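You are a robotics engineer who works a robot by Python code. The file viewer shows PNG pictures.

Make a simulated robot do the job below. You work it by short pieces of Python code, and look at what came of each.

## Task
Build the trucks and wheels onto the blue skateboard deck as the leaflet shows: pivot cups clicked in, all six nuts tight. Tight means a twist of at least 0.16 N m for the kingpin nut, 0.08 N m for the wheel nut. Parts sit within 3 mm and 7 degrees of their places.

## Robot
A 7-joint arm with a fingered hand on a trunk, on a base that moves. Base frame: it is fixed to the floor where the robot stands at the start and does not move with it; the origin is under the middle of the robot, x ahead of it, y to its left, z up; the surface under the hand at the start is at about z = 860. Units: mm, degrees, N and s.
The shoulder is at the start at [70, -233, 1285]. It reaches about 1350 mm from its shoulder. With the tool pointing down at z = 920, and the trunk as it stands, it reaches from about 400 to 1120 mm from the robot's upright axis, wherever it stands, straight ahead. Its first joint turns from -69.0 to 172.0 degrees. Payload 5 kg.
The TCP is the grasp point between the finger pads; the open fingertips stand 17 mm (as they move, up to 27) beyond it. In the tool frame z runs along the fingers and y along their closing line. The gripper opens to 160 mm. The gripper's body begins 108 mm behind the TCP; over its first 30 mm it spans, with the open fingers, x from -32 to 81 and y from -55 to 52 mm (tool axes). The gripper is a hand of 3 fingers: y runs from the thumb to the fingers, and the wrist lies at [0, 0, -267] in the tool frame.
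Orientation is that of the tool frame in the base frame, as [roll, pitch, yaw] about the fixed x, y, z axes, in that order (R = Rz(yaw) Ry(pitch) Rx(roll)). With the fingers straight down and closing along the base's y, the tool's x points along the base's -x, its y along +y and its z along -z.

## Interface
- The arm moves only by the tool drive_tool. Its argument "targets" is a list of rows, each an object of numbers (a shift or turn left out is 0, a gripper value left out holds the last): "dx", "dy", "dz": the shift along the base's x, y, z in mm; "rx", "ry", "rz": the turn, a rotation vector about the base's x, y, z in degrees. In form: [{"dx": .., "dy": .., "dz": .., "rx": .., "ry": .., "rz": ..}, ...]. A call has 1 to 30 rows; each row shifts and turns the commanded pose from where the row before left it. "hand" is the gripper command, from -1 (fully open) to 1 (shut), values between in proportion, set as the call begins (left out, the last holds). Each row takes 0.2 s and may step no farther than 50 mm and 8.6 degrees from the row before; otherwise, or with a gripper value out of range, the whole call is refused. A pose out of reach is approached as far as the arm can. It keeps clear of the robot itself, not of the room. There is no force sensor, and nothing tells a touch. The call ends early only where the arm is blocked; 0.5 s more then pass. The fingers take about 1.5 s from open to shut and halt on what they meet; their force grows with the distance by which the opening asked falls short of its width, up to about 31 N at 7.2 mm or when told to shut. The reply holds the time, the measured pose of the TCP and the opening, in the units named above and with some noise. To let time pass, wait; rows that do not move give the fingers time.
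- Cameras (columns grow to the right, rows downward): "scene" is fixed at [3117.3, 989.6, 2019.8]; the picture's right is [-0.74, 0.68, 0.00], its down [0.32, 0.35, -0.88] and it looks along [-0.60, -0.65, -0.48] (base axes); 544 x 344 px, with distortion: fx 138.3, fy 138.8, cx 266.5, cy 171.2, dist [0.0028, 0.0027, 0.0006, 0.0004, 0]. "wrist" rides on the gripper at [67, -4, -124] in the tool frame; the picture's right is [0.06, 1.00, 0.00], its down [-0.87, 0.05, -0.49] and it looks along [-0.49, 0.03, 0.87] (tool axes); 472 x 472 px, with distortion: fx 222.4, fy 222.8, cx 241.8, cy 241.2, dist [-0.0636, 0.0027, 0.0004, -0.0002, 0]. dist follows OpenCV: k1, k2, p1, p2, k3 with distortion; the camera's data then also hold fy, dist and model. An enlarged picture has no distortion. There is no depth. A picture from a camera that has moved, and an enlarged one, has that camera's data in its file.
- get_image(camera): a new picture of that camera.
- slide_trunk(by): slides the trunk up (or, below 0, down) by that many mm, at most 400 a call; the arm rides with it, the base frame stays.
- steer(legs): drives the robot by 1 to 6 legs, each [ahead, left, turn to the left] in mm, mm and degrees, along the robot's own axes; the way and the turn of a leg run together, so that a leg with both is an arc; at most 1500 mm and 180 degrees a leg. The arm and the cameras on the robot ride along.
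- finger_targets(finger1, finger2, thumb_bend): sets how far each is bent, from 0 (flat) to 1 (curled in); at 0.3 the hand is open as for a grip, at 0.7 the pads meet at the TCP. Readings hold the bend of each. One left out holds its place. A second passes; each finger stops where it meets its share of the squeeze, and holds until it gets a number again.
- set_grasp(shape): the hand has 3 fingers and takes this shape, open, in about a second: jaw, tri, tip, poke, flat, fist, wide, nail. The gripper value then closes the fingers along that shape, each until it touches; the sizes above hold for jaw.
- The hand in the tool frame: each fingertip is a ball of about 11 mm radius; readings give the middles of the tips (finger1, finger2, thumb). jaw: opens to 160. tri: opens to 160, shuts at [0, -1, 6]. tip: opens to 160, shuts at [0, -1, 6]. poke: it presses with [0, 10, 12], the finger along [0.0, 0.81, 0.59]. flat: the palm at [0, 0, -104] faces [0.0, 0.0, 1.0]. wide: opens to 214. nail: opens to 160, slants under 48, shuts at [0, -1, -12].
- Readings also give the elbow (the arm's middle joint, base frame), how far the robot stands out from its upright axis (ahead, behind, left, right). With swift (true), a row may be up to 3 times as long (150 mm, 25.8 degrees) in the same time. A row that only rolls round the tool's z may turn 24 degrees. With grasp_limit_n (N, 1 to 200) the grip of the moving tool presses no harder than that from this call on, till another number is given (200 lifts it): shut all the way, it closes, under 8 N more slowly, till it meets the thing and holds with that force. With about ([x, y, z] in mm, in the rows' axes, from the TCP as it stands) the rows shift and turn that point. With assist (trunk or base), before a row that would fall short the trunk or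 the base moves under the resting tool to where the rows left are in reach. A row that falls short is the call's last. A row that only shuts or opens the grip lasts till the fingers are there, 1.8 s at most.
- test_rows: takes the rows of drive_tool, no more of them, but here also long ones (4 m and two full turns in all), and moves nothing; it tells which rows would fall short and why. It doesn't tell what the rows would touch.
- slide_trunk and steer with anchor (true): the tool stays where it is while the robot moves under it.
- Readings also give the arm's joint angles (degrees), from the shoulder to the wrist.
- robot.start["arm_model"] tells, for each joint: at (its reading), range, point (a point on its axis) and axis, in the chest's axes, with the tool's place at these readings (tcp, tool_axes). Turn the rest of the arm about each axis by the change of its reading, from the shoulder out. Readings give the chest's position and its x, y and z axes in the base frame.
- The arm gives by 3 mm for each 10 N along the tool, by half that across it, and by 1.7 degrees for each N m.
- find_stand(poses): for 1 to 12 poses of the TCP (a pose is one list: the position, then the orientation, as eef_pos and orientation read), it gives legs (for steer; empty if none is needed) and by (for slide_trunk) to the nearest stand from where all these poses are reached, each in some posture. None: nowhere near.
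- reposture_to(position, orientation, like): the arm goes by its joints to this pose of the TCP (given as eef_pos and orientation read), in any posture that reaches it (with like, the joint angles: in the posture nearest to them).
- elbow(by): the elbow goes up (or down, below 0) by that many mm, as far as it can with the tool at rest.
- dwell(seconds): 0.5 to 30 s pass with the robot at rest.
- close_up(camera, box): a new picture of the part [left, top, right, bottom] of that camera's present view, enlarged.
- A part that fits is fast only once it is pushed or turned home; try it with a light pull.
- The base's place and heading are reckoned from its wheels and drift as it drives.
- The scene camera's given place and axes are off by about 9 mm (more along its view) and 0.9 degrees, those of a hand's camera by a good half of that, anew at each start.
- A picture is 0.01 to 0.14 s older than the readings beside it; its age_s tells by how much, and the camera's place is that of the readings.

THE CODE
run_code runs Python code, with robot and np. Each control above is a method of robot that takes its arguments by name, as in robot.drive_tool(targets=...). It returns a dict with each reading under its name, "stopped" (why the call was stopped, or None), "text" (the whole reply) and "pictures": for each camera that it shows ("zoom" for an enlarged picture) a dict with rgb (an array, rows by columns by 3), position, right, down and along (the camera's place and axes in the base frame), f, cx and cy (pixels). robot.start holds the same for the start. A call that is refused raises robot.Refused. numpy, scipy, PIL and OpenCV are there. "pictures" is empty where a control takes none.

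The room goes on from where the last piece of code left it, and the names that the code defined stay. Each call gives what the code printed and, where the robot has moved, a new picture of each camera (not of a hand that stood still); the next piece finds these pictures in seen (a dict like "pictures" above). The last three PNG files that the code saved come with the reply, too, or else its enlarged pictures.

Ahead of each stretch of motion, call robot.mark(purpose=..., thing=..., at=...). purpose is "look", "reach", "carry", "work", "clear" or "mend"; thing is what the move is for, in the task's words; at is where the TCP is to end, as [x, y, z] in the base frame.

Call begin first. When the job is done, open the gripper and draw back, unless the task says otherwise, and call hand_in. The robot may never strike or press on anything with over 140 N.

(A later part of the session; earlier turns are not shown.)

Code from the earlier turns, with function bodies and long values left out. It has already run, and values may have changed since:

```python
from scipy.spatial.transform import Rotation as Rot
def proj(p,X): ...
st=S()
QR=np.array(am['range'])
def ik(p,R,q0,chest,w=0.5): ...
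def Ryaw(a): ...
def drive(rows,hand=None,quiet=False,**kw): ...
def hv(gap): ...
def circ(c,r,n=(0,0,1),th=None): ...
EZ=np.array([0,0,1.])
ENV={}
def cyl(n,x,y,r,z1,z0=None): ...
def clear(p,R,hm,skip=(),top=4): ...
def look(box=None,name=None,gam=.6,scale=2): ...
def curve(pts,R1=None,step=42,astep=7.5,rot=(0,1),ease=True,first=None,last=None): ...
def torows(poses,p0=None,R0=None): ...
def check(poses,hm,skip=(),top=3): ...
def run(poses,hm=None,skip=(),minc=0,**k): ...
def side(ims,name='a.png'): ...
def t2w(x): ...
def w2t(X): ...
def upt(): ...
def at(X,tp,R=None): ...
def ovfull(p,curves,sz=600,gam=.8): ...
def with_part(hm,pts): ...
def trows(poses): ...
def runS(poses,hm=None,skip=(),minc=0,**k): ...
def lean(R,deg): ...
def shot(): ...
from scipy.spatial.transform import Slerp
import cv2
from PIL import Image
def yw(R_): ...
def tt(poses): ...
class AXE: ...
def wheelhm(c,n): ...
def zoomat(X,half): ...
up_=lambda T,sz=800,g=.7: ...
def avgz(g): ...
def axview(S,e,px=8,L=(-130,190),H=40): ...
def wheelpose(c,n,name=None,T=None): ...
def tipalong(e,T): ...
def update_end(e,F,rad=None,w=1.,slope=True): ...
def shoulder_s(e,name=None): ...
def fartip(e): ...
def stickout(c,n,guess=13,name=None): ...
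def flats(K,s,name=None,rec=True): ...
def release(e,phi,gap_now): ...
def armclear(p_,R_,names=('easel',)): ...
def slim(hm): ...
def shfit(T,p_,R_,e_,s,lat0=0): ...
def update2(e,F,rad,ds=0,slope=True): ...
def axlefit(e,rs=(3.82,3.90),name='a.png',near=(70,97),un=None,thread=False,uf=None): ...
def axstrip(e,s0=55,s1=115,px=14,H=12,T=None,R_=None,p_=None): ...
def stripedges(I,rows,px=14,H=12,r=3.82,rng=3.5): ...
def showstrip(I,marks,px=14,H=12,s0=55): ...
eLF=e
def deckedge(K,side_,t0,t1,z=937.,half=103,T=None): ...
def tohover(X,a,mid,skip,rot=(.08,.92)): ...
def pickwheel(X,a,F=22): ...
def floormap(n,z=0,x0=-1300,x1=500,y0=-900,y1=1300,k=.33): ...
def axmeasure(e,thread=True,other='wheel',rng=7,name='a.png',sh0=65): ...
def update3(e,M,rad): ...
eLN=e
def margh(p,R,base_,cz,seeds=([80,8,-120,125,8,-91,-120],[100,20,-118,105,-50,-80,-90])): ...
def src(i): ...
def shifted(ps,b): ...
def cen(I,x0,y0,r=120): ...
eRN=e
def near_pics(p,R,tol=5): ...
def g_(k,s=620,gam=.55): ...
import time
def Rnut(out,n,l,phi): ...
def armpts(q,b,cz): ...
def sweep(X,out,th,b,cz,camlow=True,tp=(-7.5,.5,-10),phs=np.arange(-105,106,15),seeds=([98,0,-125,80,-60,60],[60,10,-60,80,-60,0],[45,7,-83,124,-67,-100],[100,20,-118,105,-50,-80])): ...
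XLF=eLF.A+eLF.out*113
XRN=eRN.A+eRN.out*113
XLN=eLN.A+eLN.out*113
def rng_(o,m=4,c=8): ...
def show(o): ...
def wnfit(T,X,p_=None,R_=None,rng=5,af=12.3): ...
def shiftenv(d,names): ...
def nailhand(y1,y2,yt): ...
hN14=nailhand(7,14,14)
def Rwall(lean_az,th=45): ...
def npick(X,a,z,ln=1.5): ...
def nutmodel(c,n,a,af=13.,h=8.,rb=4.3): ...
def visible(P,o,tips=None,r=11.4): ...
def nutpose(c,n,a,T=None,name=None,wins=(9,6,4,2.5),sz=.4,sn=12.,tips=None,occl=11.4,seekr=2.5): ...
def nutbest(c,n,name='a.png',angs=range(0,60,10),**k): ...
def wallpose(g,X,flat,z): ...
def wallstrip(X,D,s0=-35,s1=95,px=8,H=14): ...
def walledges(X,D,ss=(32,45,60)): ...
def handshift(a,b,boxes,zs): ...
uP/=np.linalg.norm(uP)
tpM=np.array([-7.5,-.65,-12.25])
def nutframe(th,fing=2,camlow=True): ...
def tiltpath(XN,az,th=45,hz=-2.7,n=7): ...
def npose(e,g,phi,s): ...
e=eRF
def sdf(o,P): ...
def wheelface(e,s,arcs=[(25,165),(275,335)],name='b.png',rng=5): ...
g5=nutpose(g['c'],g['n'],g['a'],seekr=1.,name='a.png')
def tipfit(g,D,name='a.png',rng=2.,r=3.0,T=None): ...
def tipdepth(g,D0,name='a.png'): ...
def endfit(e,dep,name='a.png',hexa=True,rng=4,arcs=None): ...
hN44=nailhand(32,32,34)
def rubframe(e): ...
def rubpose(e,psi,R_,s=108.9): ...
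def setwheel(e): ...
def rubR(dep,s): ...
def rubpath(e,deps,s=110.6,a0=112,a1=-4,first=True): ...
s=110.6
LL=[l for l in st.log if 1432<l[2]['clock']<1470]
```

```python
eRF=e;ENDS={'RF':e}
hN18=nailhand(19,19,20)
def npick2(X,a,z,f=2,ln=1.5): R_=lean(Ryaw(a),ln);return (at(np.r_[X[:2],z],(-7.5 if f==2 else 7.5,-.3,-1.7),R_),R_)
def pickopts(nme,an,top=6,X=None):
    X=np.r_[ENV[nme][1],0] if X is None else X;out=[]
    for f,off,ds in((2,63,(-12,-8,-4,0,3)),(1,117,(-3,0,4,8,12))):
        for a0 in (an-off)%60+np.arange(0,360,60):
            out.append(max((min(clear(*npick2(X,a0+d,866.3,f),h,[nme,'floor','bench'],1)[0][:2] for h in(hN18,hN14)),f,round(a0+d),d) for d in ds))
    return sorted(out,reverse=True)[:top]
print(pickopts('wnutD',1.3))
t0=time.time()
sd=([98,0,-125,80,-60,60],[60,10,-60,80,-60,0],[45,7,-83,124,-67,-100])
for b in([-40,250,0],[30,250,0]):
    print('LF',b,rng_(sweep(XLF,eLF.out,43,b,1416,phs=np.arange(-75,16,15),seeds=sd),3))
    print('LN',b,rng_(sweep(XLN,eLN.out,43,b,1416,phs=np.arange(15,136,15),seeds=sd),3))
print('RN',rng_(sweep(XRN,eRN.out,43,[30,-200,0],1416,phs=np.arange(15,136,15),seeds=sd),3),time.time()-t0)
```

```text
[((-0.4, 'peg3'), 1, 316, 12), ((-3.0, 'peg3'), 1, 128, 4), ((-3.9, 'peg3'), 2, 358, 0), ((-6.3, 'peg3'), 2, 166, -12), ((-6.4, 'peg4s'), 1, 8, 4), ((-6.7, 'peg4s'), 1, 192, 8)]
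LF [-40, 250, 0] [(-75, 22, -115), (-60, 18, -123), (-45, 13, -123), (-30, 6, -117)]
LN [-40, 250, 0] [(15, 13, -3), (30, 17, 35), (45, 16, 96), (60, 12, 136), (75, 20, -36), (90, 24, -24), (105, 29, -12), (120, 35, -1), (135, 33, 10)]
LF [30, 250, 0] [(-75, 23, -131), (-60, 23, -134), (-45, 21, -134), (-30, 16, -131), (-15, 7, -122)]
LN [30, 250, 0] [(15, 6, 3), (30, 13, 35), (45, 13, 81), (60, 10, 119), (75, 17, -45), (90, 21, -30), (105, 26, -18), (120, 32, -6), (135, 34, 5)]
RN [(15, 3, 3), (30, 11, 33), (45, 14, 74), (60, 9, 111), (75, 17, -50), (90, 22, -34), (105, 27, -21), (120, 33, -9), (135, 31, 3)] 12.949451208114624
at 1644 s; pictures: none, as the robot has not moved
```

```python
XD=np.r_[ENV['wnutD'][1],0]
def room(X,skip,yaws=range(0,360,6),f=2):
    return [(a,min(clear(*npick2(X,a,866.3,f),h,skip+['floor','bench'],1)[0][0] for h in(hN18,hN14))) for a in yaws]
for f in(2,1): print(f,[(a,c) for a,c in room(XD,['wnutD'],f=f) if c>-2])
for X_ in([915,115],[922,125],[930,120],[935,130],[950,125],[905,60],[910,20]):
    r_=room(np.r_[X_,0],['wnutD'],range(60,300,10));print(X_,[a for a,c in r_ if c>1.5])
XB=np.r_[ENV['wnutB'][1],0]
for X_ in([835,165],[830,150],[820,140],[935,150],[950,140]):
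    r_=room(np.r_[X_,0],['wnutB','wnutD'],range(60,300,10));print('B',X_,[a for a,c in r_ if c>1.5])
```

```text
2 [(258, -0.3)]
1 [(312, -1.8), (318, 0.1), (324, 2.0), (330, 3.5), (336, 4.0), (342, 1.7)]
[915, 115] [260, 270, 280]
[922, 125] [290]
[930, 120] [270, 280, 290]
[935, 130] [120, 130, 210, 220, 230, 290]
[950, 125] [60, 100, 110, 120, 200, 210, 220, 230, 240, 280, 290]
[905, 60] []
[910, 20] [120, 190, 200, 210, 220]
B [835, 165] []
B [830, 150] [130, 140, 150, 210, 220]
B [820, 140] [150, 160, 170, 180, 190, 200, 210]
B [935, 150] [240, 250]
B [950, 140] [110, 120, 230, 240, 250]
at 1644 s; pictures: none, as the robot has not moved
```

```python
def wallpt(n,s):
    o=ENV[n];k=int(np.argmax(o[3][:2]));D=o[2][:,k];X=o[1]+D*s;X[2]=881.5;return X,D
hN23=nailhand(22,22,24)
def qm(p_,R_,b,cz=1416):
    Q=Rot.from_euler('z',-b[2],degrees=True);best=None
    for s in([88,-10,-115,70,-70,0],[60,10,-80,80,-60,-40],[45,7,-83,124,-67,-100]):
        for q7 in(-100,100):
            q,er=ik(Q.apply(p_-[b[0],b[1],cz])-[7,0,0],Q*R_,np.array(s+[q7],float),np.zeros(3),w=2.)
            if er<2.5:
                m=float(np.min(np.minimum(q-QR[:,0],QR[:,1]-q)))
                if best is None or m>best[0]: best=(round(m),q.round().astype(int).tolist())
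    return best
b=[85,-101,0]
for n,s in(('wallR',0),('wallR',60),('wallN',-150),('wallN',-60),('wallF',-60)):
    X,D=wallpt(n,s);az=np.degrees(np.arctan2(D[1],D[0]))
    for a in(az,az+180):
        R_=Rwall(a,43);p_=at(X+[0,0,5],tpM,R_);print(n,s,X.round(),round(a),clear(p_,R_,hN23,['floor','bench',n],1),qm(p_,R_,b))
eRN=AXE();eRN.out=-eRF.out;eRN.A=eRF.A.copy();eRN.s='R';eRN.far=False;setwheel(eRN)
for ph0,ph1 in((25,55),(75,135),(90,150)):
    P1=npose(eRN,g5,ph0,126);way=[(st.p+[30,0,100],st.R),(np.array([700,-80,1080.]),Ryaw(110)),(np.array([520,-80,1060.]),P1[1]),P1]+[npose(eRN,g5,ph,102) for ph in np.linspace(ph0,ph1,5)]
    print(ph0,ph1,tt(way)[:230].replace('\n',' '))
```

```text
wallR 0 [ 863. -262.  882.] -11 [(60.2, 'wnutA', 'f12')] (1, [93, 10, -146, 60, -64, 69, 26])
wallR 0 [ 863. -262.  882.] 169 [(50.2, 'wnutA', 'th0')] (28, [26, 32, -55, 113, 38, -87, 93])
wallR 60 [ 922. -274.  882.] -11 [(58.2, 'wallF', 'palm')] None
wallR 60 [ 922. -274.  882.] 169 [(47.7, 'toolbar', 'th0')] (32, [23, 24, -43, 106, 37, -83, 82])
wallN -150 [ 721. -155.  882.] 79 [(-6.2, 'toolstem', 'th1')] (4, [100, -12, -143, 89, -77, 27, -18])
wallN -150 [ 721. -155.  882.] 259 [(22.5, 'toolstem', 'f22')] (26, [44, 51, -67, 118, -46, -14, 118])
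wallN -60 [738. -67. 882.] 79 [(-11.8, 'tailR1', 'f21')] (3, [98, -20, -143, 78, -80, 33, -23])
wallN -60 [738. -67. 882.] 259 [(-10.8, 'tailR4', 'th1')] (30, [47, 42, -70, 114, -48, -19, 121])
wallF -60 [1049. -126.  882.] 79 [(88.5, 'toolbar', 'f21')] (4, [64, -14, -32, 18, -29, -111, -146])
wallF -60 [1049. -126.  882.] 259 [(61.7, 'toolbar', 'th0')] (35, [65, 29, -77, 69, -49, 8, 107])
25 55 would fall short: row 3, 4, 5, 6, 7, 8, 9 (row 3: joint 4 at its end (1 is at the shoulder); short by 85.0 mm and 45.0 degrees; the last pose is in reach with the trunk moved by 50.0 mm; with assist the robot looks for a place fro
75 135 would fall short: row 3, 4, 5, 6 (row 3: joint 4 at its end (1 is at the shoulder); short by 75.0 mm and 52.0 degrees; another posture of the arm reaches the last pose; with assist the robot looks for a place from which the rows a
90 150 would fall short: row 3, 4 (row 3: joint 4 at its end (1 is at the shoulder); short by 58.0 mm and 44.0 degrees; another posture of the arm reaches the last pose; with assist the robot looks for a place from which the rows are in
at 1644 s; pictures: scene, wrist
```

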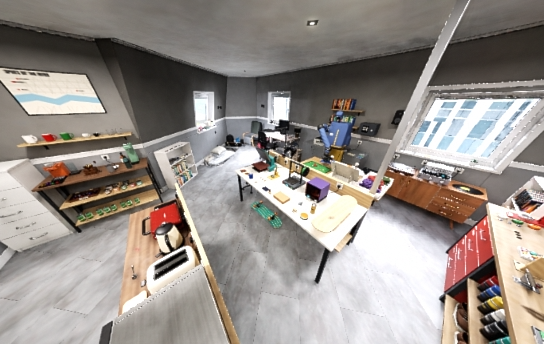

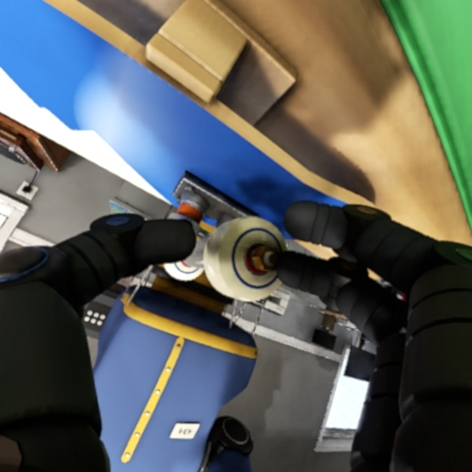

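```python
def flow(pts,Rs,step=46,astep=8.2,first=12,last=8,rot=(.05,.95)):
    """smooth path through pts; the hand turns through the orientations Rs on the way"""
    Rs=[st.R]+list(Rs);A=np.r_[0,np.cumsum([np.degrees((b*a.inv()).magnitude()) for a,b in zip(Rs[:-1],Rs[1:])])]+np.arange(len(Rs))*1e-6;sl=Slerp(A/A[-1],Rot.concatenate(Rs))
    from scipy.interpolate import PchipInterpolator
    P=np.vstack([st.p]+[np.array(p,float) for p in pts]);L=np.r_[0,np.cumsum(np.linalg.norm(np.diff(P,axis=0),axis=1))];sp=PchipInterpolator(L/L[-1],P);u=np.linspace(0,1,400);Q=sp(u);L=np.r_[0,np.cumsum(np.linalg.norm(np.diff(Q,axis=0),axis=1))]
    w=np.clip((u-rot[0])/(rot[1]-rot[0]),0,1);w=.6*w+.4*w*w*(3-2*w);v=np.minimum(step,np.minimum(np.sqrt(first**2+L[1:]*22),np.sqrt(last**2+(L[-1]-L[1:])*22)))
    c=np.r_[0,np.cumsum(np.maximum(np.diff(L)/v,np.diff(w)*A[-1]/astep)+1e-9)];n=max(1,int(np.ceil(c[-1])));uu=np.interp(np.linspace(0,c[-1],n+1)[1:],c,u)
    return [(sp(x),sl(float(np.clip(np.interp(x,u,w),0,1)))) for x in uu]
aD=-37;XD=np.r_[ENV['wnutD'][1],874.3];P1=npick2(XD,aD,914,1)
robot.mark(purpose='reach',thing='wheel nut',at=list(map(float,npick2(XD,aD,865,1)[0])))
ps=flow([st.p+e.out*25+[0,-6,3],[790,60,1010],[880,90,975],P1[0]],[Ryaw(150),Ryaw(60),P1[1]],astep=17,rot=(.12,.93),first=8)
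print(len(ps),check(ps,hN44,['haxleR'],4),trows(ps)[:200])
```

```text
19 [(3.6, 'wheelRF', 'nail', 0), (29.9, 'deck', 'nail', 0), (33.0, 'post1', 'nail', 18), (34.9, 'peg3s', 'nail', 18)] every row is in reach
fingertips at the last pose, as now bent (base frame): [[921.0, 126.0, 927.0], [946.0, 109.0, 927.0], [894.0, 65.0, 925.0]]
at 1644 s; pictures: scene, wrist
```

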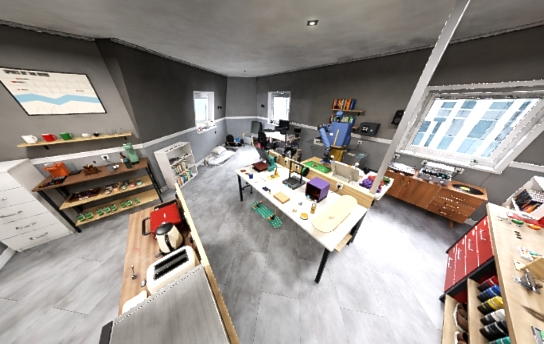

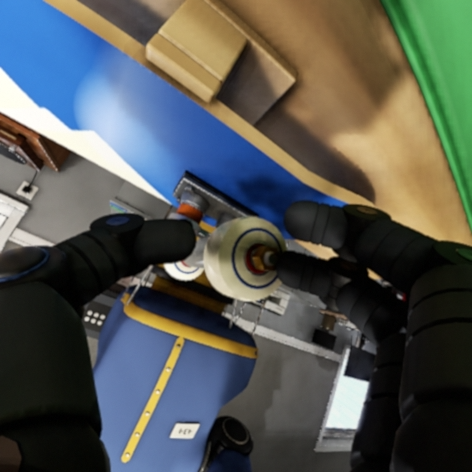

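```python
r=runS(ps+[ps[-1]],hN44,['haxleR'],minc=2);print(r['elbow'])
W,an,g_1=wnfit(zoomat(XD,28),XD,rng=6,af=12.6);print(W,an,g_1['sc'])
T=zoomat(XD,80);ovfull(T,[proj(T,circ(w2t(np.r_[ENV[n][1],ENV[n][4]]),ENV[n][2],upt())) for n in('peg2s','peg3s','peg2','peg3','peg4','peg4s','post1','wnutD')],900,.7).save('a.png')
```

```text
clear [(3.6, 'wheelRF', 'nail', 0), (29.9, 'deck', 'nail', 0), (33.0, 'post1', 'nail', 18)] 20
t 1648.5 cmd [911.56  95.   912.31] meas-cmd [ 1.32 -3.06  2.82] rot [ 0.06 -0.13 -0.06] gap 42.7 q [90, -3, -110, 68, -69, 6, 109] 
[712.2, -276.6, 1410.7]
[902.74  99.21 874.3 ] 1.4970092659325938 31
at 1649 s; pictures: scene, wrist, a.png
```

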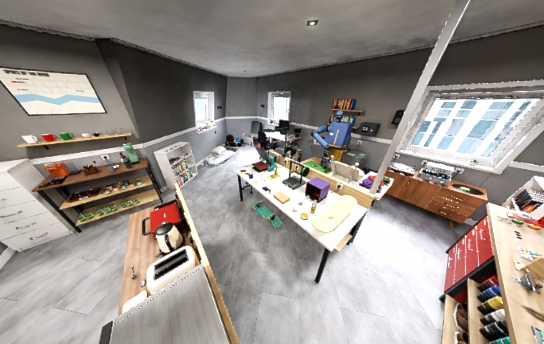

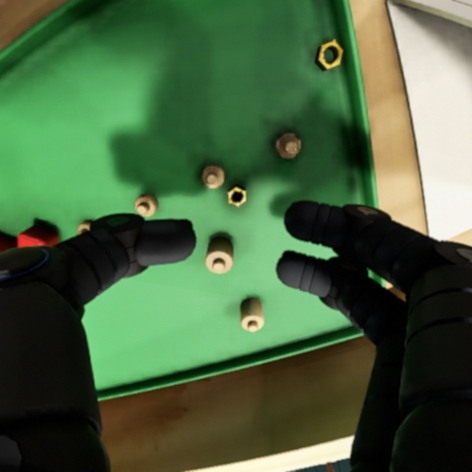

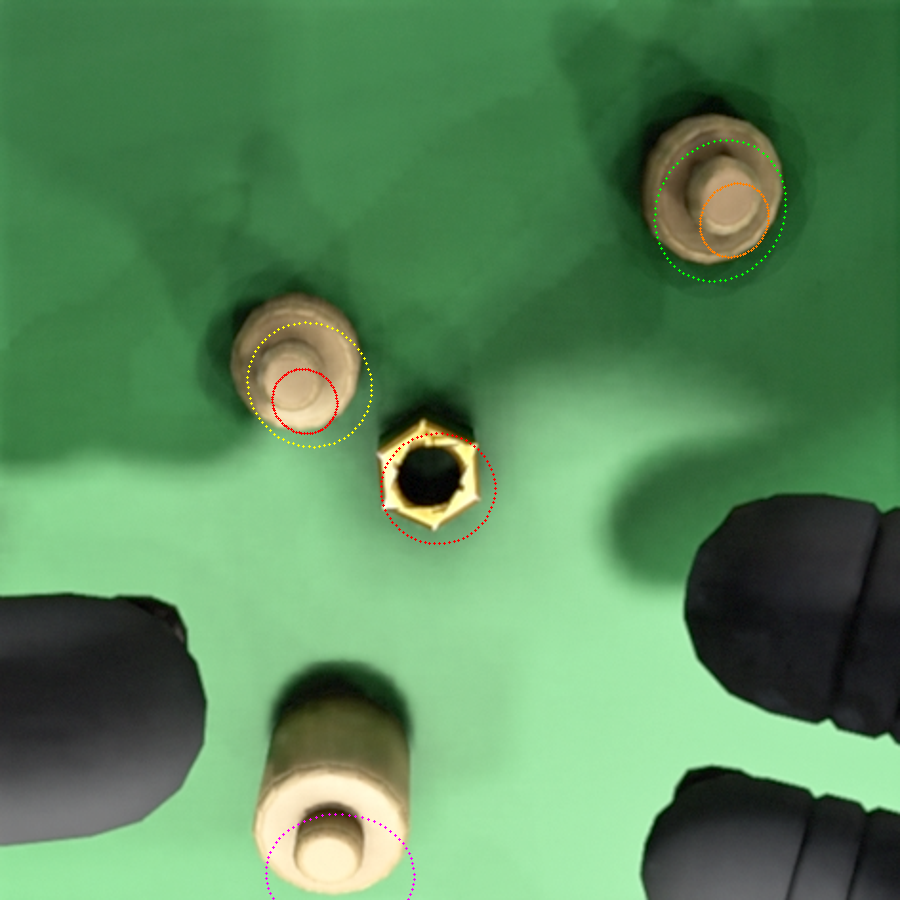

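```python
TRN=[n for n in ENV if n.startswith(('floor','wall','peg','wnut','post','tool'))];shiftenv([-2.6,0,0],TRN);XD=W.copy();aD=-39
r=run([npick2(XD,aD,z,1) for z in(912,909,905,900,895)],hN44,['wnutD','floor','bench'],minc=1,hand=hv(18));print(r['fingertips'])
assert r['fingertips'][2][1]>-23.5
run([npick2(XD,aD,z,1) for z in(886,877,872,870.5,870.5)],hN18,['wnutD','floor','bench'],minc=0)
T=zoomat(XD,34);W,an,g_1=wnfit(T,XD,rng=3,af=12.6);print(W,an,g_1['sc'],w2t(W),st.last['fingertips']);ovfull(T,g_1['curves'],700,.7).save('a.png')
```

```text
clear [(17.8, 'peg3s', 'nail', 4), (22.5, 'peg3', 'nail', 4), (22.8, 'peg2s', 'th2', 4)] 5
t 1650.0 cmd [908.78  94.75 893.31] meas-cmd [ 2.47 -3.94  1.75] rot [ 0.19 -0.05 -0.06] gap 15.0 q [88, -3, -110, 68, -69, 5, 111] 
[[14.9, 17.3, -12.1], [-15.7, 16.4, -11.6], [0.6, -19.1, -13.9]]
clear [(2.9, 'peg3', 'th2', 3), (4.4, 'peg3s', 'th2', 3), (5.9, 'peg2s', 'th1', 3)] 5
t 1651.1 cmd [908.78  94.75 868.81] meas-cmd [ 1.53 -3.08  2.1 ] rot [ 0.19  0.   -0.11] gap 16.3 q [87, -3, -111, 66, -68, 4, 110] 
[902.84  99.68 874.3 ] 1.4075011017468644 33 [ 7.71  0.23 -5.49] [[14.3, 19.0, -11.6], [-15.4, 19.0, -11.7], [-0.2, -21.3, -12.9]]
at 1651 s; pictures: scene, wrist, a.png
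```

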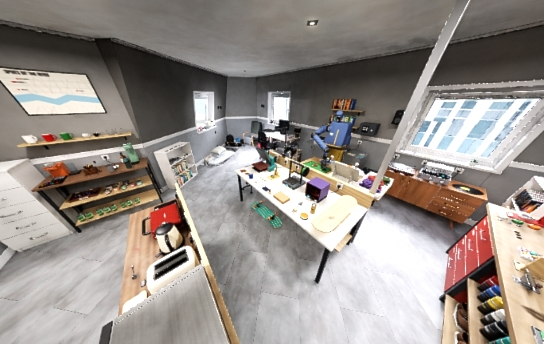

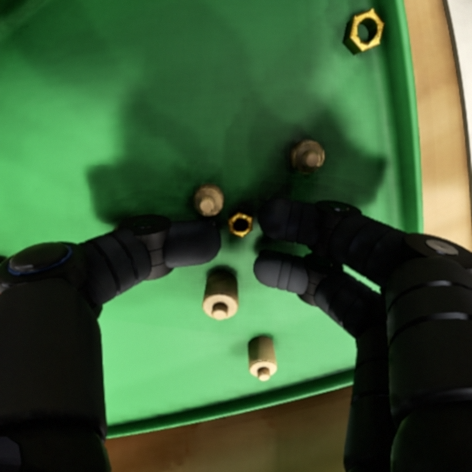

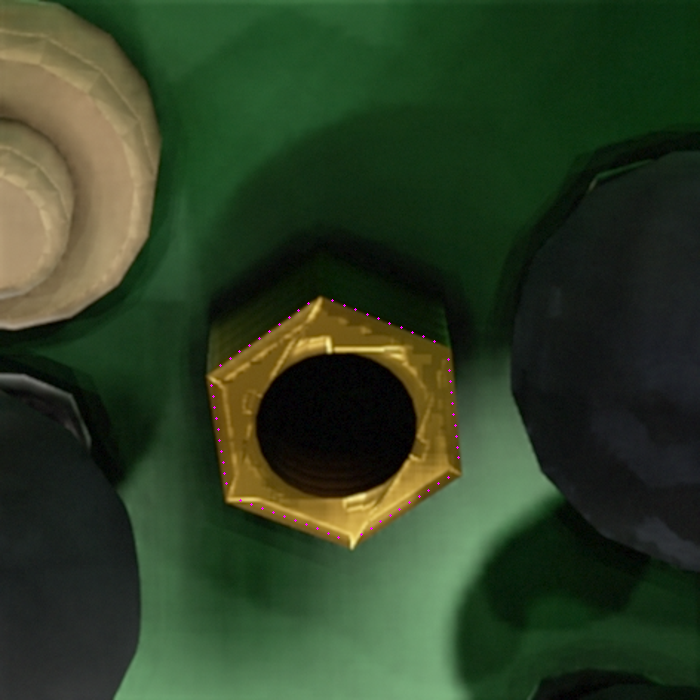

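```python
def closelift(X,a,f):
    drive(torows([npick2(X,a,z,f) for z in(867.3,865.2,864.3)]),hand=1,grasp_limit_n=6,quiet=True)
    drive([dict(dz=0)]*4,quiet=True);look();print(st.last['fingertips'],st.m-st.p);im=ovfull(zoomat(X,30),[],600,.6)
    robot.mark(purpose='carry',thing='wheel nut',at=list(map(float,XWn)))
    drive([dict(dz=5),dict(dz=8),dict(dz=8)],quiet=True);look();print(st.last['fingertips'],st.last['clock'])
    g=nutbest(np.array([-7.5 if f==2 else 7.5,-.8,-9.5]),np.array([0,0,-1.]),name='b.png');side([im,Image.open('b.png').resize((600,600))],'a.png');print('flats - yaw',(np.degrees(np.arctan2(*st.R.apply(g['a'])[1::-1]))-yw(st.R))%60);return g
XWn,DWn=wallpt('wallN',-160);print(XWn,DWn)
gN=closelift(W,aD,1)
```

```text
[ 716.47 -165.03  881.5 ] [0.19 0.98 0.  ]
[[15.0, 13.5, -11.3], [-15.3, 9.5, -13.6], [0.5, -15.6, -12.8]] [ 2.32 -3.39  1.88]
[[14.0, 12.8, -11.1], [-15.3, 9.5, -13.6], [0.5, -15.6, -12.8]] 1654.2
nut [  7.1    0.56 -10.68] [ 0.01  0.06 -1.  ] world axis [0.02 0.03 1.  ] fit 83 / 93 0.38
flats - yaw 43.20500371641822
at 1654 s; pictures: scene, wrist, b.png, a.png
```

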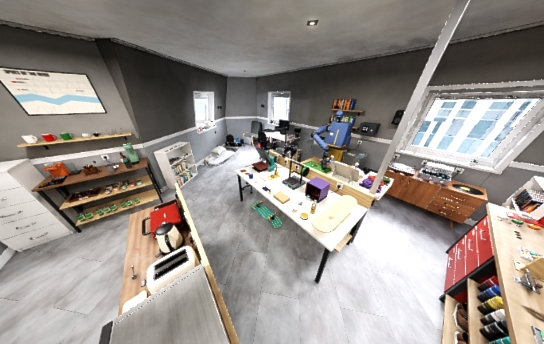

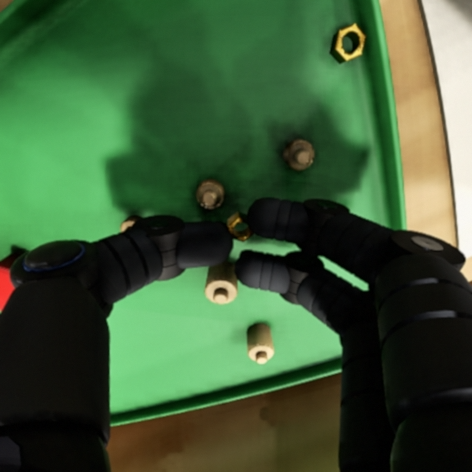

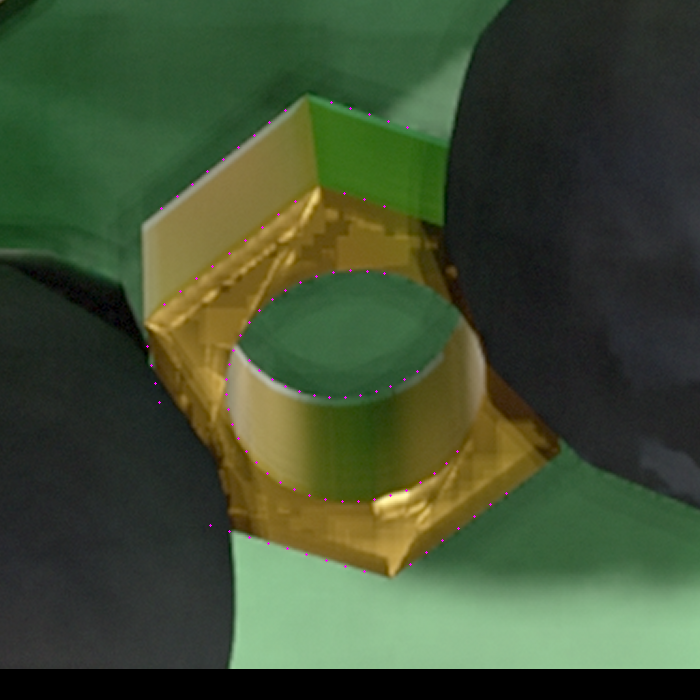

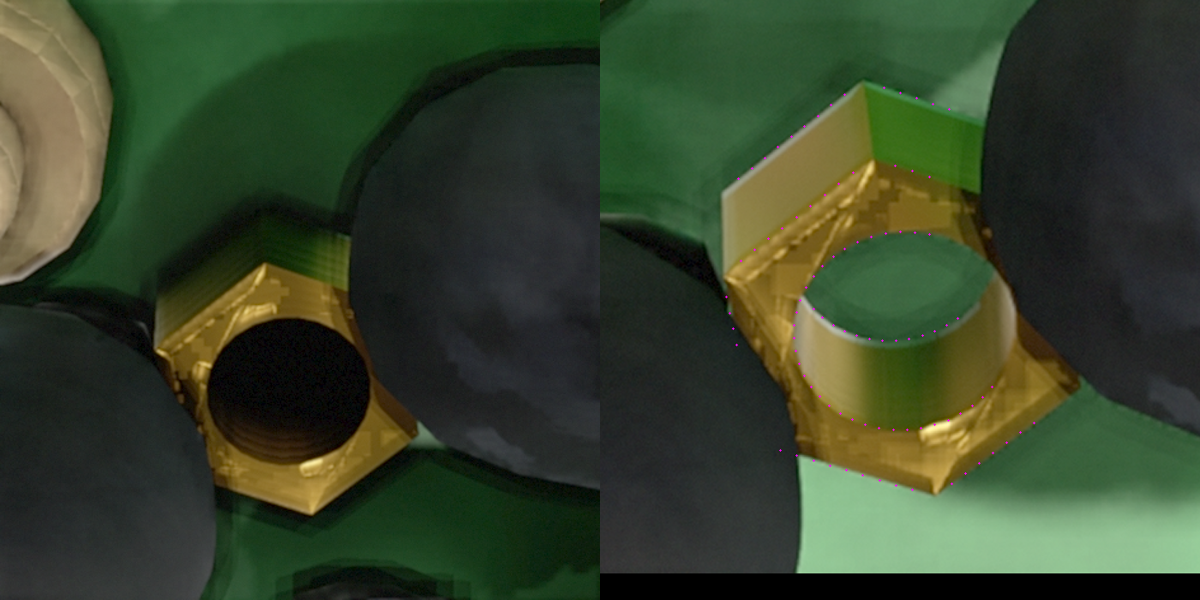

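```python
def atdepth(g,z):
    o=np.array(g['T']['position']);g=dict(g);g['c']=o+(g['c']-o)*(z-o[2])/(g['c'][2]-o[2]);return g
del ENV['wnutD'];gN=atdepth(gN,-9.7);XW,WD_=XWn.copy(),DWn.copy();WN_=np.cross(EZ,WD_);FL=-14.
hNn=with_part(nailhand(13,9,15),[(*(gN['c']-4*gN['n']),7)]);P1=wallpose(gN,XW,FL,14);print(yw(P1[1]),clear(*wallpose(gN,XW,FL,0),hN23,['wallN','floor','bench'],3),clear(at(XW+[0,0,5],tpM,Rwall(FL+270,43)),Rwall(FL+270,43),hN23,['wallN'],3))
ps=curve([st.p+[-3,-3,28],[830,-20,945],P1[0]+[12,14,22],P1[0]],P1[1],step=44,first=10,last=6)
run(ps+[ps[-1]],hNn,['floor','bench'],minc=3)
im,I=wallstrip(XW,WD_,s0=-60,s1=80,px=12);im.save('a.png')
```

```text
302.78222833623937 [(11.3, 'toolstem', 'f11'), (31.5, 'wallR', 'th1'), (50.6, 'wnutA', 'f22')] [(5.9, 'bench', 'th1'), (8.7, 'floor', 'nail'), (31.7, 'toolstem', 'f12')]
clear [(11.0, 'wallN', 'part', 11), (11.3, 'post1', 'f22', 0), (14.0, 'peg3s', 'th2', 0)] 13
t 1656.9 cmd [ 720.04 -170.55  893.75] meas-cmd [ 2.65 -4.03  2.82] rot [ 0.12 -0.16 -0.13] gap 3.0 q [91, 29, -112, 115, -68, -11, 141] 
camera along, across, up 30.730686546685877 42.74613856929192 128.23201948096596
at 1657 s; pictures: scene, wrist, a.png
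```

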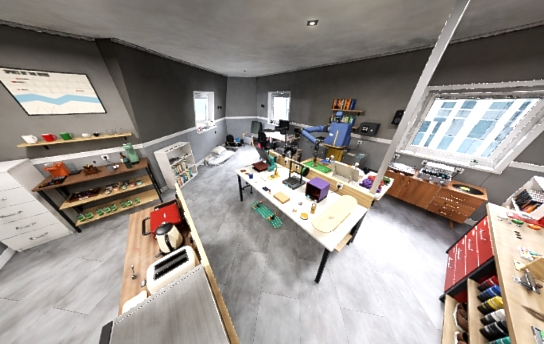

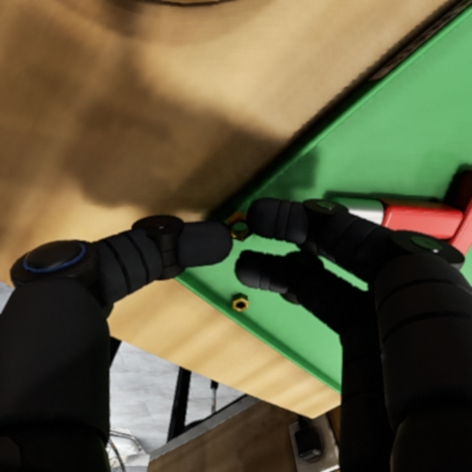

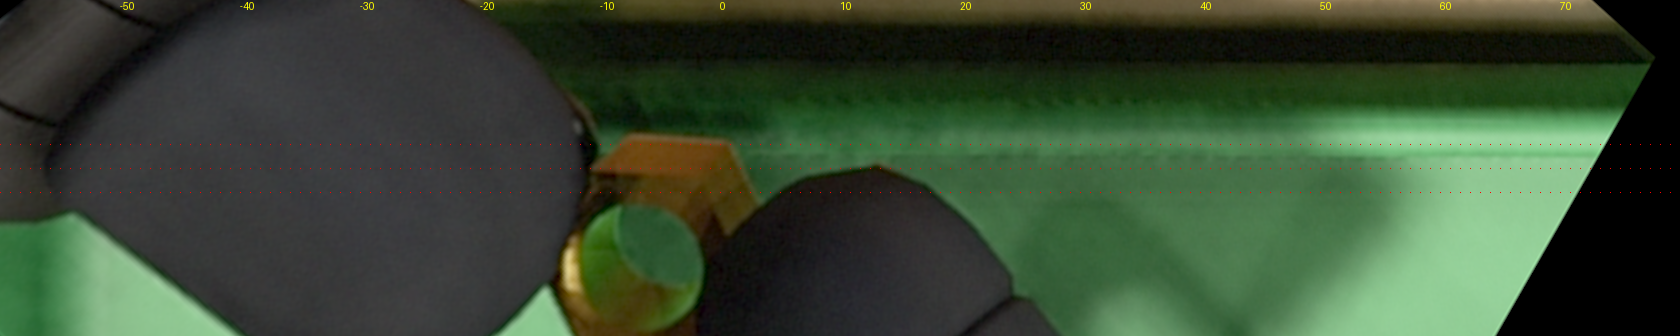

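```python
XW=XW+2.9*WN_;o=ENV['wallN'];ENV['wallN']=('box',o[1]+2.9*WN_,o[2],o[3])
run([wallpose(gN,XW,FL,z) for z in(8,3.5,1,0,-.6,-.6)],hNn,['floor','bench','wallN'],minc=2);a_=shot()
im,I=wallstrip(XW,WD_,s0=-25,s1=70,px=16);im.save('a.png')
for s in(35,45,55):
    c=int((s+25)*16);pr=I[:,c-25:c+25].mean(1);gr=np.linalg.norm(np.gradient(cv2.GaussianBlur(pr,(0,0),1.3),axis=0),axis=1);k=[i for i in range(3,len(gr)-3) if gr[i]==gr[i-3:i+4].max() and gr[i]>.006 and abs(14-i/16)<8];print(s,[(round(14-i/16,2),round(float(gr[i]),3)) for i in k])
g2=nutpose(gN['c'],gN['n'],gN['a'],sz=.05);print(g2['c'],g2['sc'],'underside - wall',(t2w(g2['c']-8*g2['n'])-XW)@np.c_[WD_,WN_,EZ])
```

```text
clear [(17.2, 'toolstem', 'f11', 4), (32.5, 'wallR', 'th1', 4), (51.2, 'wnutA', 'f22', 4)] 6
t 1658.4 cmd [ 717.19 -170.    879.15] meas-cmd [ 2.03 -3.72  1.02] rot [ 0.   -0.03 -0.11] gap 3.0 q [90, 29, -112, 115, -67, -12, 141] 
camera along, across, up 30.73068654668589 42.74613856929193 113.63201948096605
35 [(6.25, 0.023), (2.06, 0.009), (1.44, 0.008), (0.75, 0.008), (-0.25, 0.008), (-0.5, 0.008), (-1.81, 0.01), (-2.12, 0.012), (-2.38, 0.018)]
45 [(7.94, 0.022), (6.19, 0.041), (1.62, 0.01), (1.25, 0.007), (0.69, 0.01), (-0.06, 0.014), (-0.38, 0.014), (-1.88, 0.013), (-2.44, 0.024)]
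55 [(7.88, 0.023), (6.12, 0.051), (1.75, 0.024), (1.25, 0.028), (0.69, 0.034), (-0.44, 0.02), (-1.94, 0.025), (-2.5, 0.048), (-7.88, 0.008)]
[  7.     0.09 -10.43] 89 underside - wall [0.12 0.54 0.11]
at 1658 s; pictures: scene, wrist, a.png
```

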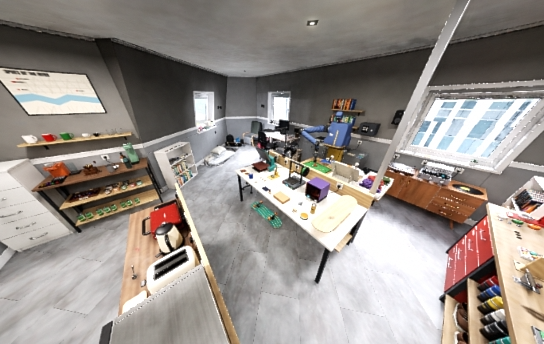

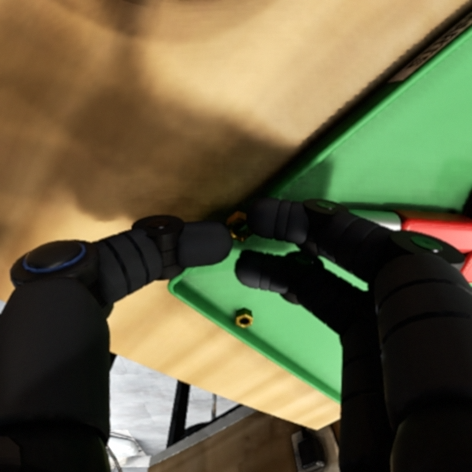

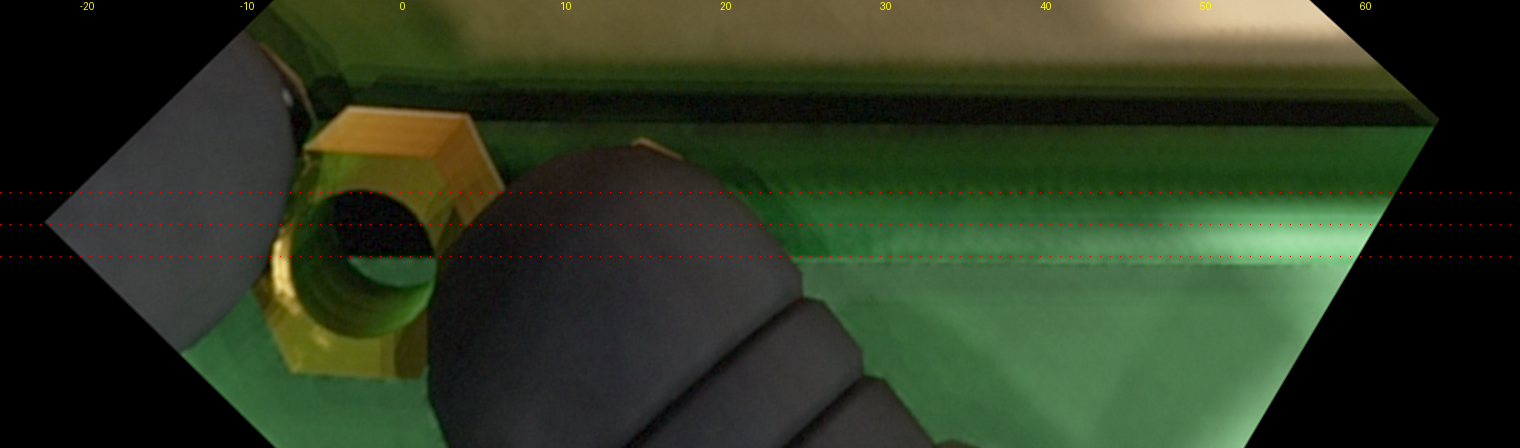

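```python
XW=XW-.4*WN_
run([wallpose(gN,XW,FL,z) for z in(-1.4,-2.1,-2.1)]);b_=shot()
hs=handshift(a_,b_,[(225,292,265,330),(365,200,460,235),(160,262,190,300),(300,60,420,150),(290,365,335,410)],[872,885,881,875,863]);print(hs,b_['p']-a_['p'])
g2=nutpose(gN['c'],gN['n'],gN['a'],sz=.05,name='b.png');print(g2['c'],g2['n'],g2['sc'],gN['n'])
```

```text
t 1659.0 cmd [ 717.58 -170.07  877.65] meas-cmd [ 1.76 -3.69  2.01] rot [ 0.02 -0.03 -0.09] gap 3.1 q [90, 29, -112, 115, -67, -12, 140] 
[-0.05 -0.13 -0.35] [ 0.39 -0.08 -1.5 ]
[  7.2    0.22 -10.75] [ 0.03  0.05 -1.  ] 87 [ 0.    0.06 -1.  ]
at 1659 s; pictures: scene, wrist, b.png
```

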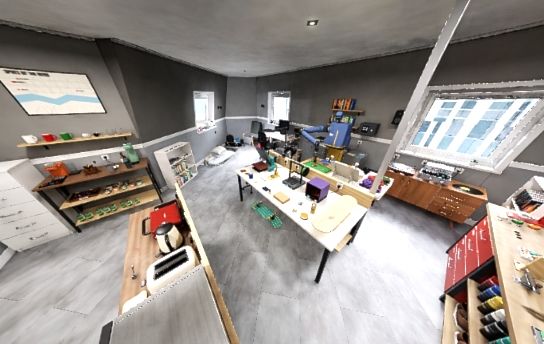

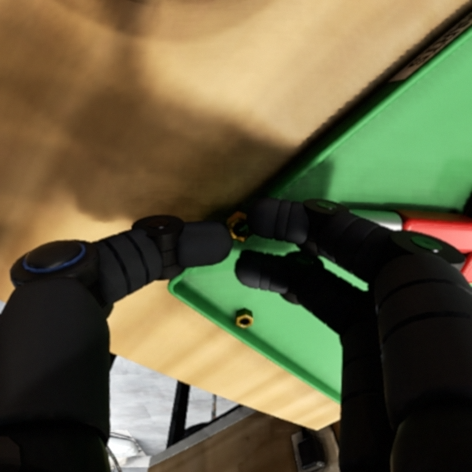

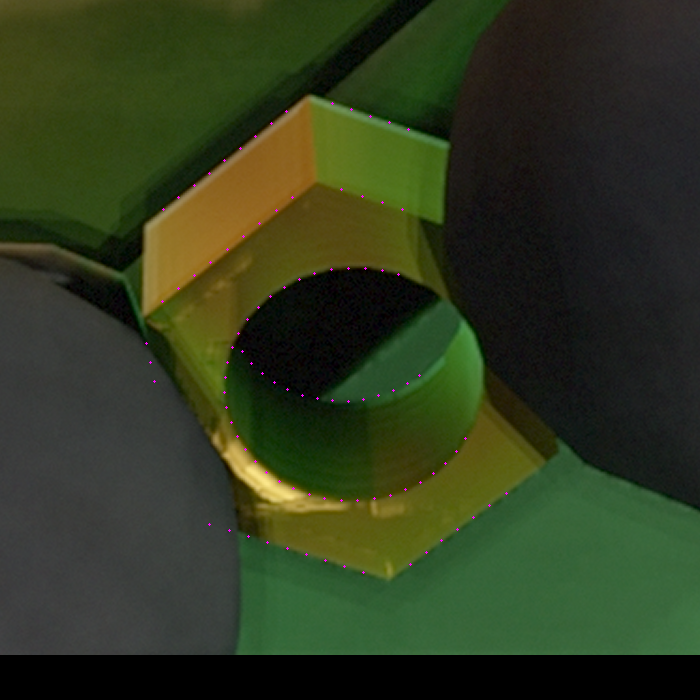

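```python
def letstand(g):
    robot.mark(purpose='clear',thing='wheel nut',at=list(map(float,st.p+[0,0,2])))
    drive([dict(dz=0),dict(dz=0),dict(dz=.8)],hand=hv(23),quiet=True);look();print(st.last['fingertips'],st.last['clock'])
    g2=nutpose(g['c'],g['n'],g['a'],name='b.png');an=np.degrees(np.arctan2(*st.R.apply(g2['a'])[1::-1]))%60;print(g2['c'],st.R.apply(g2['n']),g2['sc'],g2['N'],'underside - wall',(t2w(g2['c']-8*g2['n'])-XW)@np.c_[WD_,WN_,EZ],an)
    assert st.R.apply(g2['n'])[2]>.995 and g2['sc']>80
    return t2w(atdepth(g2,w2t(np.r_[t2w(g2['c'])[:2],889.4])[2])['c']),an
def tiltgrip(XN,an,az0,wall,th=43):
    az=az0+(an+30-az0+30)%60-30;cyl('wnut',XN[0],XN[1],7.3,XN[2],XN[2]-8);ps=tiltpath(XN,az,th,-2.8,8);print('lean',az)
    robot.mark(purpose='reach',thing='wheel nut',at=list(map(float,ps[-1][0])))
    r=run(ps+[ps[-1]],hN23,[wall],minc=1.5);g3=nutbest(w2t(XN),upt(),seekr=4);print('top - tips middle',(t2w(g3['c'])-t2w(tpM))@np.c_[WD_,WN_,EZ]);return g3
XN,anN=letstand(g2);g3=tiltgrip(XN,anN,FL+270,'wallN')
```

```text
[[14.9, 22.2, -11.2], [-15.0, 21.0, -11.9], [-0.2, -23.6, -13.4]] 1660.6
[  6.86   0.4  -11.96] [-0.  0.  1.] 126 137 underside - wall [-0.09  0.38  0.95] 46.346541265749266
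lean 256.34654126574924
clear [(4.2, 'wnut', 'th2', 3), (6.0, 'bench', 'th1', 7), (8.8, 'floor', 'nail', 7)] 9
t 1662.7 cmd [ 715.06 -151.27  882.23] meas-cmd [ 1.33 -2.23  0.98] rot [ 0.05 -0.04 -0.24] gap 23.0 q [73, 53, -105, 121, -26, -13, 127] 
nut [ -7.41  -0.74 -15.27] [ 0.57  0.36 -0.73] world axis [-0. -0.  1.] fit 121 / 138 0.53
top - tips middle [-2.    0.42  2.22]
at 1663 s; pictures: scene, wrist, b.png, a.png
```

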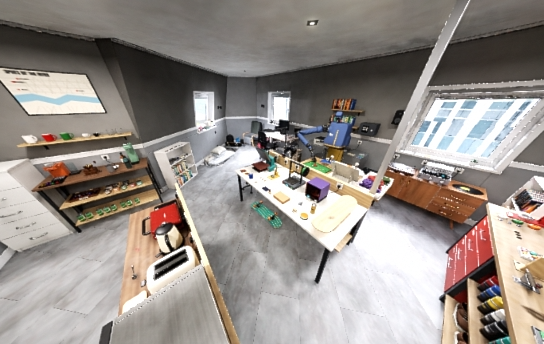

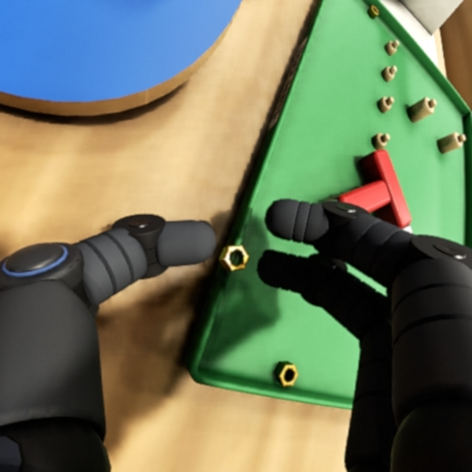

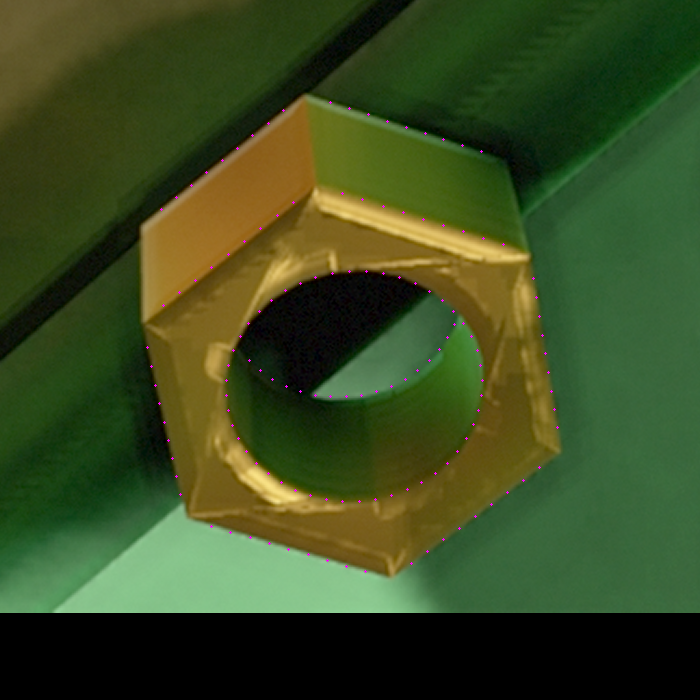

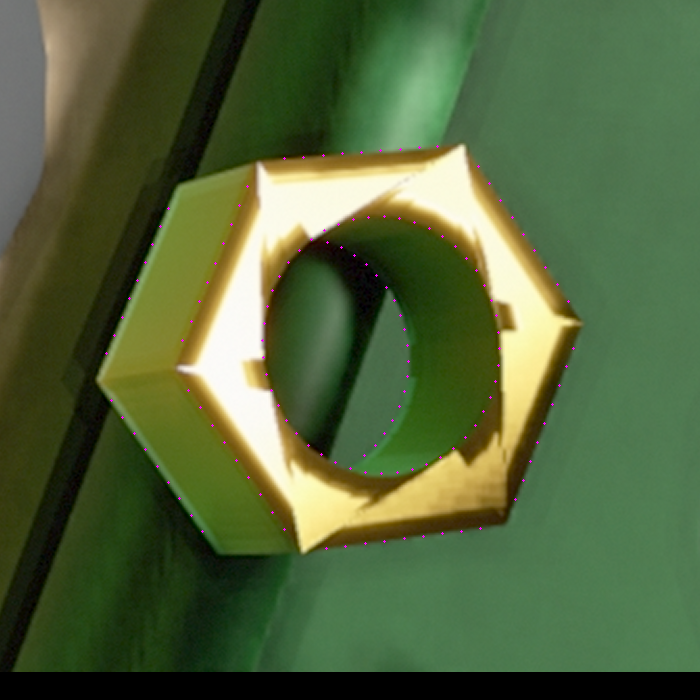

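```python
def centre(g3,hz=2.7):
    g=g3
    for i in range(3): g=nutpose(g['c'],g['n'],g['a'],T=g3['T'],sz=3,seekr=0,wins=(7,4,2.5))
    print('by size',(t2w(g['c'])-t2w(tpM)).round(2),g['sc'],round(g['res'],2));o=np.array(g['T']['position']);c=g['c']+(g['c']-o)/np.linalg.norm(g['c']-o)*.5
    d=t2w(c)-t2w(tpM)-[0,0,hz];c1=c-st.R.inv().apply(d)
    drive(torows([(st.p+d,st.R)])+[dict(dz=0)]*3,hand=hv(14),quiet=True);look();print(st.last['fingertips'],st.last['clock'])
    g=nutpose(c1,g['n'],g['a'],name='a.png',seekr=2,sz=.2);off=t2w(g['c'])-t2w(tpM);u=st.R.apply(uP);print(g['sc'],'top - tips middle: along the pinch %.2f across %.2f up %.2f'%(off@u,off@np.cross(EZ,u),off[2]));return g,off@u,off@np.cross(EZ,u)
def pinchnut(g):
    drive([dict(dz=0)],hand=1,grasp_limit_n=6,quiet=True);drive([dict(dz=0)]*3,quiet=True);look();print(st.last['fingertips'],st.last['clock'])
    g=nutpose(g['c'],g['n'],g['a'],name='b.png',seekr=2,sz=.2);print(g['sc'],g['N'],g['c'],'top - tips middle',(t2w(g['c'])-t2w(tpM)).round(2),st.R.apply(g['n']));return g
g3,du,dw=centre(g3)
if abs(du)<.7 and abs(dw)<1.2: g4=pinchnut(g3)
```

```text
by size [-0.79 -1.89  2.23] 121 0.53
[[14.8, 16.9, -12.6], [-14.7, 16.9, -13.0], [0.5, -18.5, -14.4]] 1663.9
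121 top - tips middle: along the pinch 0.17 across 0.49 up 3.18
[[15.0, 8.3, -13.3], [-14.8, 13.9, -11.2], [-0.1, -14.1, -14.8]] 1665.5
79 104 [ -5.23   1.33 -14.62] top - tips middle [0.62 0.37 3.76] [0.04 0.02 1.  ]
at 1666 s; pictures: scene, wrist, a.png, b.png
```

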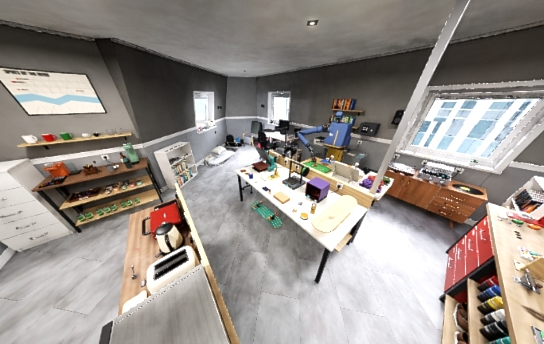

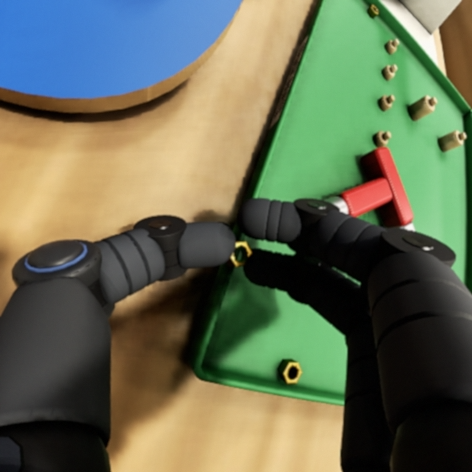

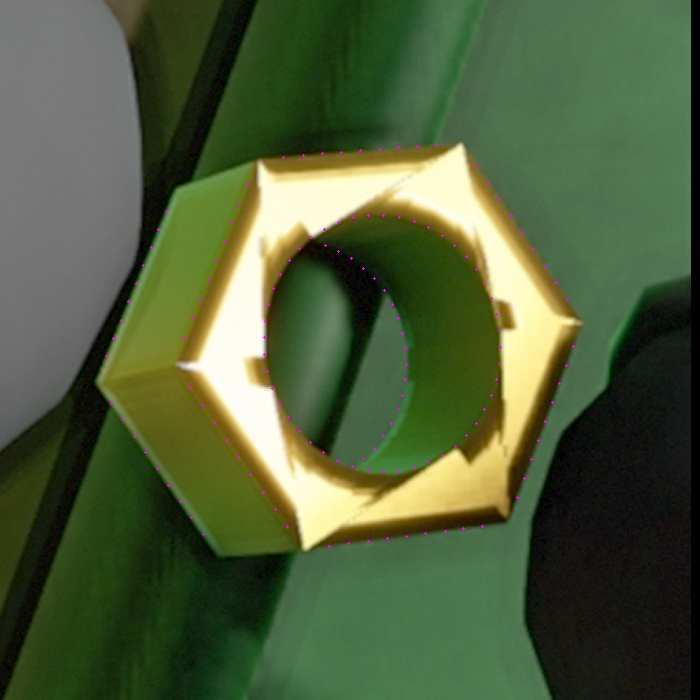

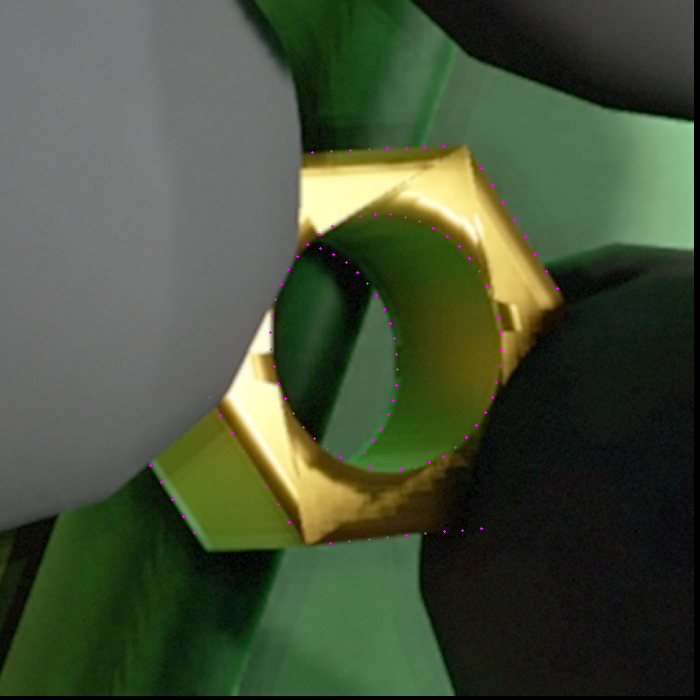

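```python
robot.mark(purpose='reach',thing='wheel nut',at=list(map(float,st.p+[0,0,1.3])))
drive([dict(dz=0),dict(dz=0),dict(dz=.7),dict(dz=.7)],hand=hv(14),quiet=True);print(st.last['fingertips'])
g=dict(g3);g['c']=g3['c']-upt()*1.4;look();g=nutpose(g['c'],g['n'],g['a'],seekr=1.5,sz=.2,name='a.png');print(g['sc'],(t2w(g['c'])-t2w(tpM)).round(2),st.R.apply(g['n']))
assert st.R.apply(g['n'])[2]>.995
g4=pinchnut(g)
```

```text
[[14.9, 17.0, -11.8], [-14.8, 18.1, -12.5], [-0.1, -18.9, -13.8]]
113 [0.38 0.91 2.56] [-0.01  0.    1.  ]
[[14.7, 5.0, -12.1], [-14.9, 13.3, -11.2], [0.4, -14.2, -13.5]] 1669.2
75 99 [ -5.19   1.31 -13.45] top - tips middle [0.85 1.15 2.92] [0.07 0.01 1.  ]
at 1669 s; pictures: scene, wrist, a.png, b.png
```

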